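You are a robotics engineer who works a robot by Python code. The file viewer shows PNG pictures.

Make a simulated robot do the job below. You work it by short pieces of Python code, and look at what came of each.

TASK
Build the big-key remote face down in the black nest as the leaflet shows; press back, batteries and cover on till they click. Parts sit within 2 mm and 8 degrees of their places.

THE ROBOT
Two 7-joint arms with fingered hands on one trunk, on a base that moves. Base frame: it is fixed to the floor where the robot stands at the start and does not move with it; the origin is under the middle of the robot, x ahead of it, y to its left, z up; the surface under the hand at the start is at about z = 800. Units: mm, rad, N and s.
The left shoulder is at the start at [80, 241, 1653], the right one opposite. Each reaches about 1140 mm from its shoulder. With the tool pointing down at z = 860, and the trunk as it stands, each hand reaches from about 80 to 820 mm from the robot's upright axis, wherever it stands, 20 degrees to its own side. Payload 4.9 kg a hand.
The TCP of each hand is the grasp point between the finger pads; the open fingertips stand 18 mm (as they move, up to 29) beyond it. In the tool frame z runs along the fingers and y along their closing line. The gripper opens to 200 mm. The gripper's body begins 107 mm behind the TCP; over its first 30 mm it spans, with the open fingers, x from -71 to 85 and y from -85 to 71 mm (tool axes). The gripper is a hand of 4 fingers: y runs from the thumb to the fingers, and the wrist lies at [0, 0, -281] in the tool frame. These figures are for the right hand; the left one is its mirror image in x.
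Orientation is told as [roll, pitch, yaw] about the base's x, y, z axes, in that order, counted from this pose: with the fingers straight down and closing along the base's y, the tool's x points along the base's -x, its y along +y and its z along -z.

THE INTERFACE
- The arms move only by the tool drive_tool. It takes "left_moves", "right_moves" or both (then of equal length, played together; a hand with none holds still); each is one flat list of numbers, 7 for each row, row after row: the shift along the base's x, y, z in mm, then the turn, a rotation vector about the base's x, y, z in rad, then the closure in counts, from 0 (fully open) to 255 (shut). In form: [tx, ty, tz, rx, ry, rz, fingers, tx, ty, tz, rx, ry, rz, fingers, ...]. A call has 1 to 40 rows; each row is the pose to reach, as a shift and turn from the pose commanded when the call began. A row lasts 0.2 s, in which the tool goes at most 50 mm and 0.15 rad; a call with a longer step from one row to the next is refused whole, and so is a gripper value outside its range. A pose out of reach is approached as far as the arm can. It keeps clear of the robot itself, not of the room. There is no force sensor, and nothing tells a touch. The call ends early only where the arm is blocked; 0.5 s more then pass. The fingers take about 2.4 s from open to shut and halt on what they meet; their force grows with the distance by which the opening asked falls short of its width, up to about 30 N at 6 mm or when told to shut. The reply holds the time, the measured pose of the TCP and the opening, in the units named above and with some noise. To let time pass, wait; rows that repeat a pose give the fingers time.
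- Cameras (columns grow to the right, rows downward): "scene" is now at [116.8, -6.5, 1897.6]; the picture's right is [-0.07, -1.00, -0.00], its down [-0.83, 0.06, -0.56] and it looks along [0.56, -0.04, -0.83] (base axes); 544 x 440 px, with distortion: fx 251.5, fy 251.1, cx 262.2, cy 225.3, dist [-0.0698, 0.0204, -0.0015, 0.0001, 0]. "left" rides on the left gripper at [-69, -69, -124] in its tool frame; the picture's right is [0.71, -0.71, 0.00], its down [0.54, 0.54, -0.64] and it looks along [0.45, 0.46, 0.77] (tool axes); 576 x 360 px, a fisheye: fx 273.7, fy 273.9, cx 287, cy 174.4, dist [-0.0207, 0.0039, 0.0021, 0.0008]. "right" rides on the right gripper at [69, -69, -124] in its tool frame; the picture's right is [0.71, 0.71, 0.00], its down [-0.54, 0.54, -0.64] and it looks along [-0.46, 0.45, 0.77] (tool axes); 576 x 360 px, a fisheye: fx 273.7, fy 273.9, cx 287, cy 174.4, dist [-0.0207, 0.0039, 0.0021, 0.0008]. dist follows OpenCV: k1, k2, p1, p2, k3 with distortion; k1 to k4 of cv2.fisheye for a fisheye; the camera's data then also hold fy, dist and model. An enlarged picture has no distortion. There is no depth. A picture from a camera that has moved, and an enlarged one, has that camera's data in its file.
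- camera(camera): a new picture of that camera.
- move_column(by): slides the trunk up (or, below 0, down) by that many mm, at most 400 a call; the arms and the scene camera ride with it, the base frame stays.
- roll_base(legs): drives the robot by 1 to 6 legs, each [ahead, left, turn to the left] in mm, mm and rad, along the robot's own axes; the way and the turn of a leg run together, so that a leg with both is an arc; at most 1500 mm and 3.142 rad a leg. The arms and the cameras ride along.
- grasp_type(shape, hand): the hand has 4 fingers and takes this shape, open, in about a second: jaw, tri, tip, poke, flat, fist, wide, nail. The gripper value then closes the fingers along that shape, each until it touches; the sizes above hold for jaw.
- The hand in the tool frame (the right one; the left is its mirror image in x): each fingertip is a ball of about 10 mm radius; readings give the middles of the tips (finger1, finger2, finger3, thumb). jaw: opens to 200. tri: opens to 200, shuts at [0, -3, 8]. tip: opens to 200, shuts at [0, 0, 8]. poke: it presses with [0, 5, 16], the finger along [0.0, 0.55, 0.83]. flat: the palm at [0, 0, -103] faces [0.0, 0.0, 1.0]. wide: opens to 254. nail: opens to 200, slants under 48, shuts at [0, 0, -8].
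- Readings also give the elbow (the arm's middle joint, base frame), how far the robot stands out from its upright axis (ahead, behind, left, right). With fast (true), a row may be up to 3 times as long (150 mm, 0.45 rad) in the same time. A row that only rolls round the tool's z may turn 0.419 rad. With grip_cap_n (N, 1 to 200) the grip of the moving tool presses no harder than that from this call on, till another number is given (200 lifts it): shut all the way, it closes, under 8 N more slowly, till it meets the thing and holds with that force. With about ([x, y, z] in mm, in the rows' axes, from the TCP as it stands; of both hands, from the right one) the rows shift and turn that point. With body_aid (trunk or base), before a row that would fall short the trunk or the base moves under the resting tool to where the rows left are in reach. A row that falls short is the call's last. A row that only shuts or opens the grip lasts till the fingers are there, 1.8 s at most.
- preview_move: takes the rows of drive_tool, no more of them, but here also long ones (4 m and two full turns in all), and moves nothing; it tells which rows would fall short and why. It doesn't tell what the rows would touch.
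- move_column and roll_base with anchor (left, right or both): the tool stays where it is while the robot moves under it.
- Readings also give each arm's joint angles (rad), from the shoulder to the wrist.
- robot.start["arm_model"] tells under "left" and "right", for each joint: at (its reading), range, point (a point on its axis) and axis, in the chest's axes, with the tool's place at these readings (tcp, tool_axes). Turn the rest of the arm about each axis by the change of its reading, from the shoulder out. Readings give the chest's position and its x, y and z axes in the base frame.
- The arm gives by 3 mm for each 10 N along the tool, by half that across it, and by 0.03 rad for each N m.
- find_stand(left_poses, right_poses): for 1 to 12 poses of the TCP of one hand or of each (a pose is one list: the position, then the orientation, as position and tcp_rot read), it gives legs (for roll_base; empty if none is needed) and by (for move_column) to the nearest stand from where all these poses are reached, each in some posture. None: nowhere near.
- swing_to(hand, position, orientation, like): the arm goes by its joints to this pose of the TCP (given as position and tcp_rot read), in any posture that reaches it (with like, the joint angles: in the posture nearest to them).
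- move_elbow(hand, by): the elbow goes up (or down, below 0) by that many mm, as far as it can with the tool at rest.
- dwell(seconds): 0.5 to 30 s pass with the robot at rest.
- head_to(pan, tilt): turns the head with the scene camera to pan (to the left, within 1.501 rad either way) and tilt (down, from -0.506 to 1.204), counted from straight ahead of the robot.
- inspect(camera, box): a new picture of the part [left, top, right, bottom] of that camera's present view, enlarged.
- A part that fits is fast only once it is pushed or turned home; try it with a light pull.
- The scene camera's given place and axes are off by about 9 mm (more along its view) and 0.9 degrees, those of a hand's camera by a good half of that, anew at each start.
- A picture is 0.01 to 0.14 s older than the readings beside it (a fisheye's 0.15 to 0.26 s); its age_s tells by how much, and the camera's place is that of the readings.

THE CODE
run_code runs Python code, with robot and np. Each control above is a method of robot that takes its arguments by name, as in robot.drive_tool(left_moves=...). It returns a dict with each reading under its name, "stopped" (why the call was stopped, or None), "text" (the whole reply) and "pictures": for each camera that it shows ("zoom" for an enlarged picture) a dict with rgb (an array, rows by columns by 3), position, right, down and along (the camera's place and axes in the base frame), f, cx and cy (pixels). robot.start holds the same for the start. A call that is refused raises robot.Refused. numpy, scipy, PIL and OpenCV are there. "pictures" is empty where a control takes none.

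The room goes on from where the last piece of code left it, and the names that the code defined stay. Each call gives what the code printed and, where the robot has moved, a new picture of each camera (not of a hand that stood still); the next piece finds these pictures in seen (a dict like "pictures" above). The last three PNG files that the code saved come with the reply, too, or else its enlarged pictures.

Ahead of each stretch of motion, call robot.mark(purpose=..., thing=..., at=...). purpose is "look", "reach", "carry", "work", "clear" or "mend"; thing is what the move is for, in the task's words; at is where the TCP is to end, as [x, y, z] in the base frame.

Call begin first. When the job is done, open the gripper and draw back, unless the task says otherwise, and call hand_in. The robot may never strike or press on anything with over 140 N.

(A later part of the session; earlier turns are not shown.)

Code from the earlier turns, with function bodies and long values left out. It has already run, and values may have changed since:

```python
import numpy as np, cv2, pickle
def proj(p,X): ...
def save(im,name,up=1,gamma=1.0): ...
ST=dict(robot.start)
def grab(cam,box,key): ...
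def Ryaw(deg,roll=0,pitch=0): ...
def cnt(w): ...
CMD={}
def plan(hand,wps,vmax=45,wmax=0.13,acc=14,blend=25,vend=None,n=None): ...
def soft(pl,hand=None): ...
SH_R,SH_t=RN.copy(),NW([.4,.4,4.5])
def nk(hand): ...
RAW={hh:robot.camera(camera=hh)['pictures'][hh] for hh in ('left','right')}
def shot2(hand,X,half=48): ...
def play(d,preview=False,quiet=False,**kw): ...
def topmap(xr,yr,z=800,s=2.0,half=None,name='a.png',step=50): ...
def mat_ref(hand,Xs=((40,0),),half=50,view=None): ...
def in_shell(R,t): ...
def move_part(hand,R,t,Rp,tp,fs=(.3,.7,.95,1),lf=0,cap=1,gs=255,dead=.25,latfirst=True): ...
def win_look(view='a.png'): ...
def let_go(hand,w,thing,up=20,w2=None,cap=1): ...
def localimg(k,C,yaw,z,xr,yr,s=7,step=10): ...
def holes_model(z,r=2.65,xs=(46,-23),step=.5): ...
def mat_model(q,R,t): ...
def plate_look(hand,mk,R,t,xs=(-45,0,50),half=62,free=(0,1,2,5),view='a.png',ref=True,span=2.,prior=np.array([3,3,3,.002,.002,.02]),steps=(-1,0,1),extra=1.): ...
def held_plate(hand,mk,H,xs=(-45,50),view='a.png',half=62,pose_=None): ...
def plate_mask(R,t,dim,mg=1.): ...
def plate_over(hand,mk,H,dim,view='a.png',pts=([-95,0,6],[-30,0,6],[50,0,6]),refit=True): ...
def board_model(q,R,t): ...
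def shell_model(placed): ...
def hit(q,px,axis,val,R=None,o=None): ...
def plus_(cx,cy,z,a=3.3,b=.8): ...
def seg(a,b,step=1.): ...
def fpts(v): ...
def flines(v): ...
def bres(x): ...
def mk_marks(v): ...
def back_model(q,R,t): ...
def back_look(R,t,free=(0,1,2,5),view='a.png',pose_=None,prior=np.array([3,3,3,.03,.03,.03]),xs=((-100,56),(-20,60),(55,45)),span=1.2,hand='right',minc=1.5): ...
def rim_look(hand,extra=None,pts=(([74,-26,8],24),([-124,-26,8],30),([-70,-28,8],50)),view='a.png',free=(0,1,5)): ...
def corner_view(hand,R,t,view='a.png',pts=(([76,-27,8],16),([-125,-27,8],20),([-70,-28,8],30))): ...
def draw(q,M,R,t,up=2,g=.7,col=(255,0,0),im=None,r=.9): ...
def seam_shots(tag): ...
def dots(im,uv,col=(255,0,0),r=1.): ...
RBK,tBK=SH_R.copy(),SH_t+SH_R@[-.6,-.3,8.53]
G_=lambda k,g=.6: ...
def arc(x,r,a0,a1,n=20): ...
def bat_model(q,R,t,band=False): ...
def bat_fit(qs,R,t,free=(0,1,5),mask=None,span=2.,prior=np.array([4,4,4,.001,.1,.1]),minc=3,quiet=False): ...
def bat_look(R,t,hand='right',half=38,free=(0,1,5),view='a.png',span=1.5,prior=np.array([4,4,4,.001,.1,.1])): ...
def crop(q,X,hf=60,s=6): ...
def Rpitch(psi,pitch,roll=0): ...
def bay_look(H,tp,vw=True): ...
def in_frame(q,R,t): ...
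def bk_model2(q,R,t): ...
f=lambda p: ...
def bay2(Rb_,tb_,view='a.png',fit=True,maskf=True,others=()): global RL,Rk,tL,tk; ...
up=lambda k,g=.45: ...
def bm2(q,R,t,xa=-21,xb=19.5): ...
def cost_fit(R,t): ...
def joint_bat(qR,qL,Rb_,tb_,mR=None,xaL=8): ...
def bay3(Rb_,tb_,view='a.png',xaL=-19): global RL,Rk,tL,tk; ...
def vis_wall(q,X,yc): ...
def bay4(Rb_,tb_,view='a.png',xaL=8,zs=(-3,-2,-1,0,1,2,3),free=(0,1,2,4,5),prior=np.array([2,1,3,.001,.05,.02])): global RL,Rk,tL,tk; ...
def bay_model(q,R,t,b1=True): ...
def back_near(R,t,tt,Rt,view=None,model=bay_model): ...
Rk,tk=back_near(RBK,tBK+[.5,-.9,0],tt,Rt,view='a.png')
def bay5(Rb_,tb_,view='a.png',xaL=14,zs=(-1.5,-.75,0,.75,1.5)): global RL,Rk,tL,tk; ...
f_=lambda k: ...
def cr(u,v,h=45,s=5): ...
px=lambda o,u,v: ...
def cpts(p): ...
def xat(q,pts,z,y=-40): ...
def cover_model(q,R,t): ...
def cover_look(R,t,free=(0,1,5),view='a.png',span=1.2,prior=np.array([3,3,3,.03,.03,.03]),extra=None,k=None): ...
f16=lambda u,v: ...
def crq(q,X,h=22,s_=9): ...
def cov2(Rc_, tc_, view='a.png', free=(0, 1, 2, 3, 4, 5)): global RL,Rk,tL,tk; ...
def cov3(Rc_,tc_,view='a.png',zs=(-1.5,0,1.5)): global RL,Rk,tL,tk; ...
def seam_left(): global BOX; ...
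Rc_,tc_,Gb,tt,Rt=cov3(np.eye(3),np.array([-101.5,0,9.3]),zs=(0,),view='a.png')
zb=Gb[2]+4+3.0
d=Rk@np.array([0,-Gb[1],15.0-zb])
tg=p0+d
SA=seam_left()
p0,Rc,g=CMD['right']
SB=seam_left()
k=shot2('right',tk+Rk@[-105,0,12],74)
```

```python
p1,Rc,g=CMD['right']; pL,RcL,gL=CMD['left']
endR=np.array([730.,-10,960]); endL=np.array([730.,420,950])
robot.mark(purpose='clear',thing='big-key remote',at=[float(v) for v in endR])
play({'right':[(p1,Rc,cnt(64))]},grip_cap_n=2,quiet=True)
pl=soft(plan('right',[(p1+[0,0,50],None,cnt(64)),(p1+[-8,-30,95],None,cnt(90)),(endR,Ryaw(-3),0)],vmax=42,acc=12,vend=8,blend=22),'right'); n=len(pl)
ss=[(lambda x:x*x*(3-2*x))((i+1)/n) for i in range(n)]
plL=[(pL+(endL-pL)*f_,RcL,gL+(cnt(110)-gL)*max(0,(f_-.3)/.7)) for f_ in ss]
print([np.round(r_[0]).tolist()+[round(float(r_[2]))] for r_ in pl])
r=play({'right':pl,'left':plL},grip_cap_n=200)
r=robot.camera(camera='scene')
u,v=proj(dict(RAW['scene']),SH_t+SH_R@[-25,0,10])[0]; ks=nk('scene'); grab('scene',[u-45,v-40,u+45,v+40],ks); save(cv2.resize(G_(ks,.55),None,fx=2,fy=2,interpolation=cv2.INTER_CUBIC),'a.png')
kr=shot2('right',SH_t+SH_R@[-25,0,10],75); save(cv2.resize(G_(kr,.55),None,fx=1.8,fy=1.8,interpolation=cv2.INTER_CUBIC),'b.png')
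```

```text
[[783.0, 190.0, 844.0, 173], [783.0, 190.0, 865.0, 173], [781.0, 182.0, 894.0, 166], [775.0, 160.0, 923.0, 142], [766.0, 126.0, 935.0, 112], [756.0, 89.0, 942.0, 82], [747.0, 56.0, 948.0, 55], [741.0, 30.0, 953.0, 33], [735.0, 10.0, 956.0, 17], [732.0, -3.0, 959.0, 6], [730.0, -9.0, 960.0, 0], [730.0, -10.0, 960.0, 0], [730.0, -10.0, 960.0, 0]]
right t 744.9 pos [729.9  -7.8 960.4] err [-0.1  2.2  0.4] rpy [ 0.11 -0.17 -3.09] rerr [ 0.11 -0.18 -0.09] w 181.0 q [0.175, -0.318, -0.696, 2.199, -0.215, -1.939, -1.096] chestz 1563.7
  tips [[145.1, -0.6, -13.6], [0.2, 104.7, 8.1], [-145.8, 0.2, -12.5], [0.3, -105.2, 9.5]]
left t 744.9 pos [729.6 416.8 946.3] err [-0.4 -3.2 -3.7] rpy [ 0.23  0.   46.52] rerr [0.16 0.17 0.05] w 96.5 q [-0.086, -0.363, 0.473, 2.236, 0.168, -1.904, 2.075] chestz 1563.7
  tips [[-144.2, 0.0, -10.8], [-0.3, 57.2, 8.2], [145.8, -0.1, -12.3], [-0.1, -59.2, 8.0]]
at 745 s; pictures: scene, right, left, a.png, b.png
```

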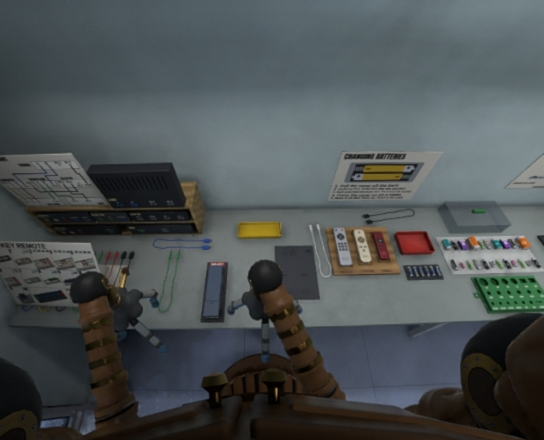

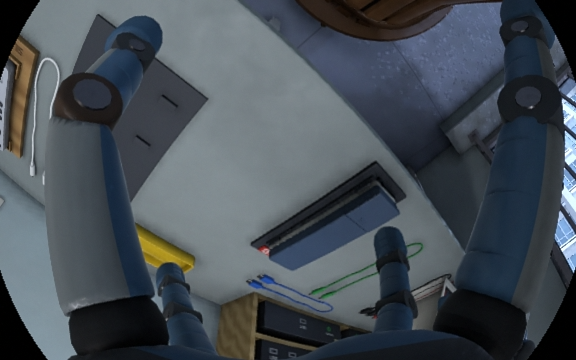

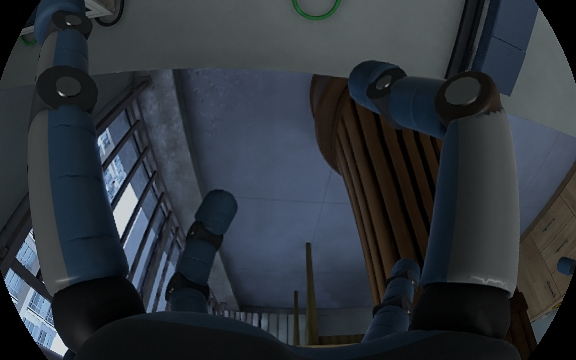

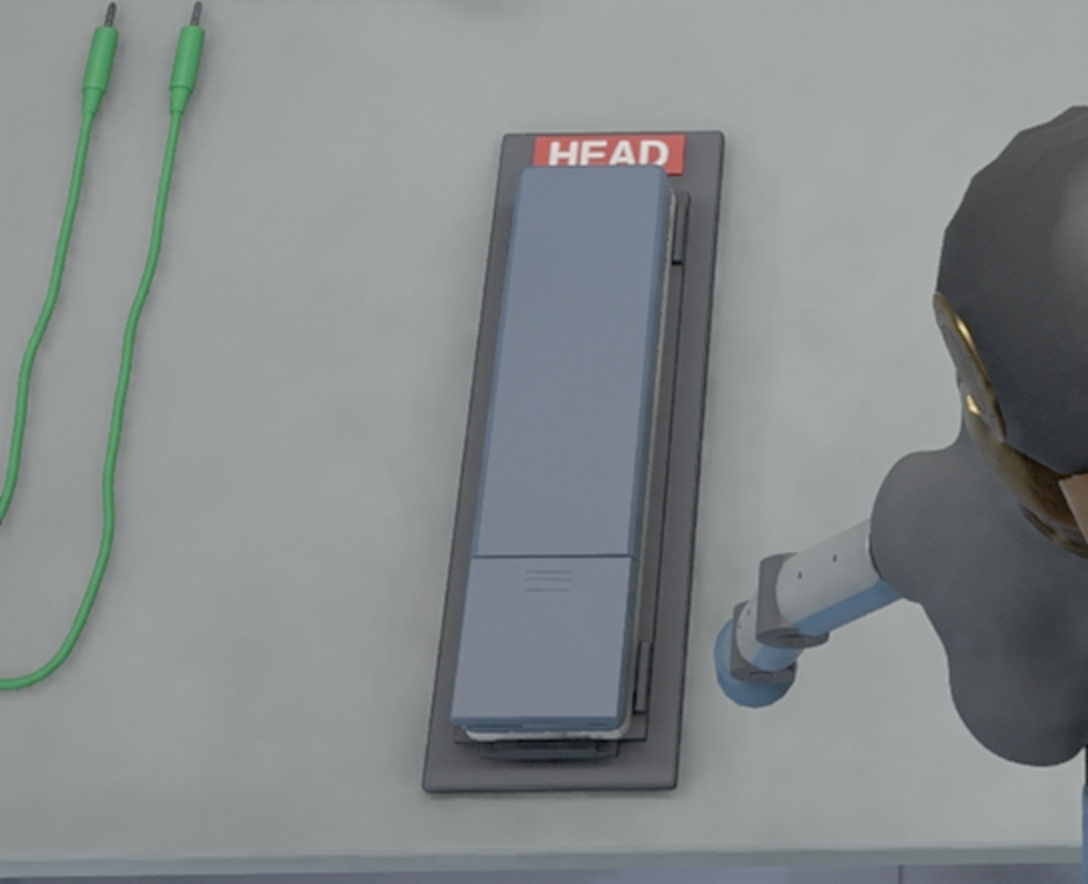

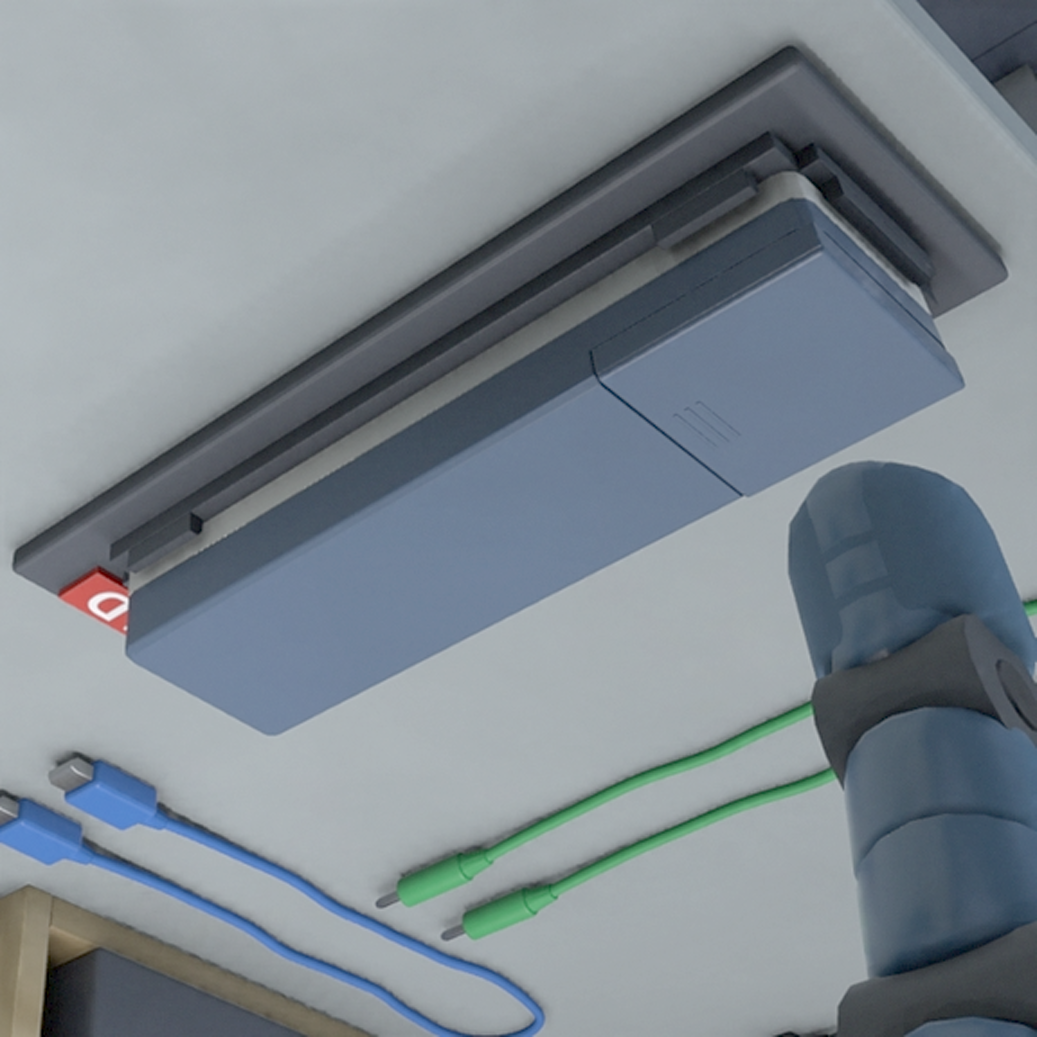

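```python
topmap((720,1260),(-330,640),s=1.7,name='a.png')
Rf,tf,_,_=back_look(RBK,tBK,free=range(6),view=None,xs=((-100,30),(-20,30),(55,30)),span=2.5); in_shell(Rf,tf)
```

```text
back off by [0.45 0.3  0.  ] [-0.13  0.03 -0.05] {'n': 615, 'med': 0.023, 'inl': 0.95} [584, 584, 584, 550, 525, 171, 146]
in shell: xyz [-0.17  0.03  8.53] yaw -0.05 lean [0.02 0.13]
at 745 s; pictures: a.png
```

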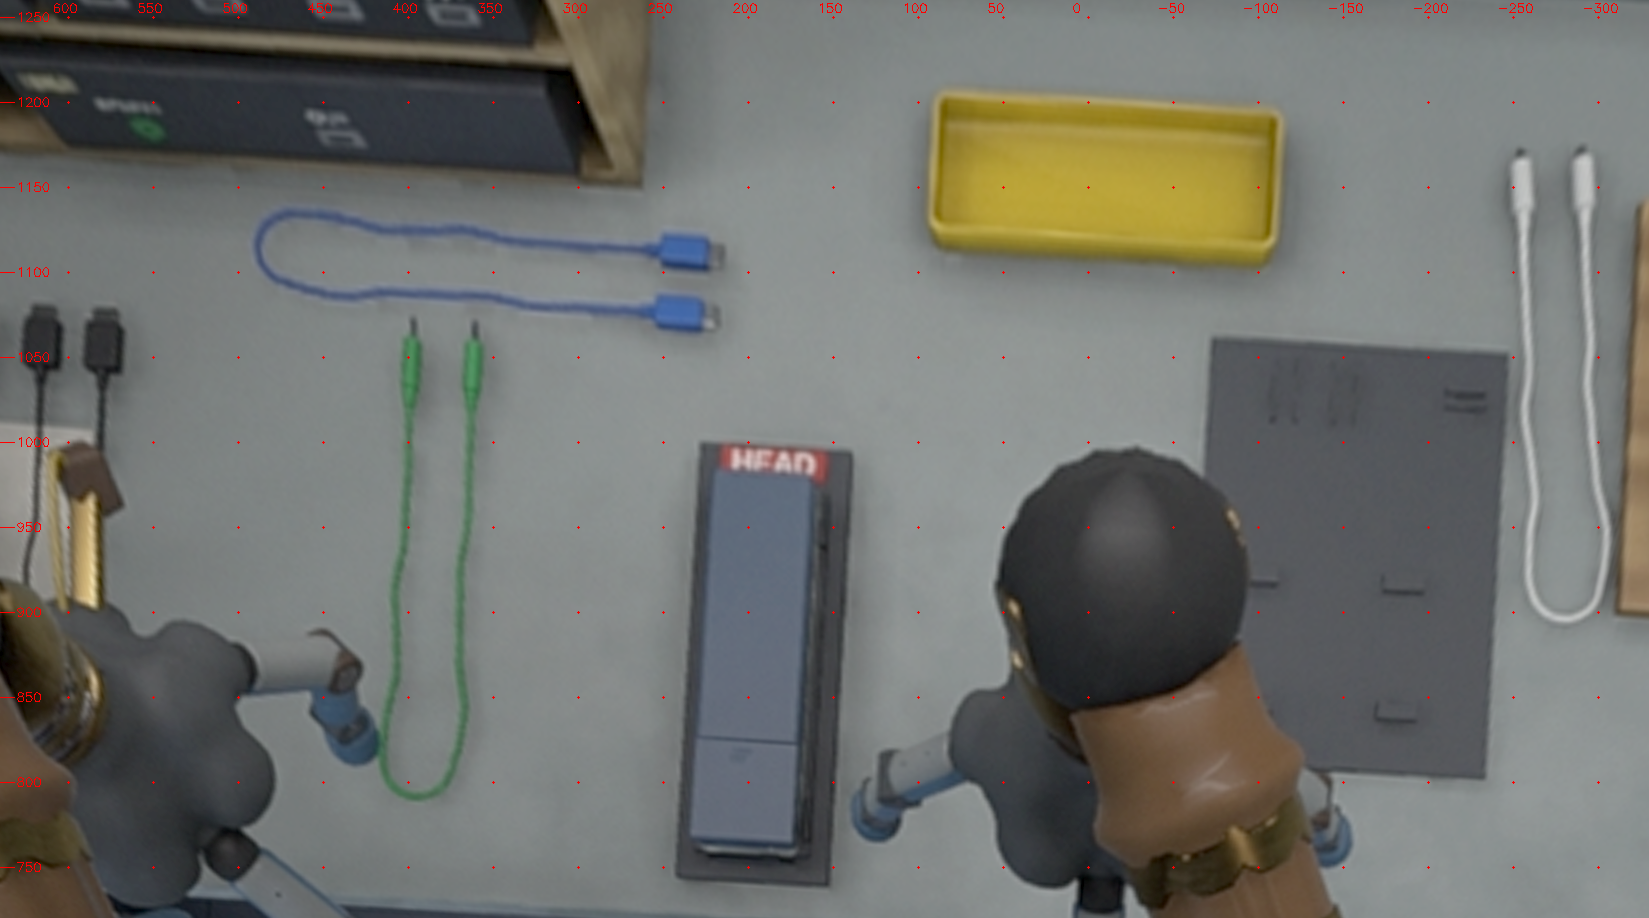

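Request:
hand_in()

```text
Handed in.
```

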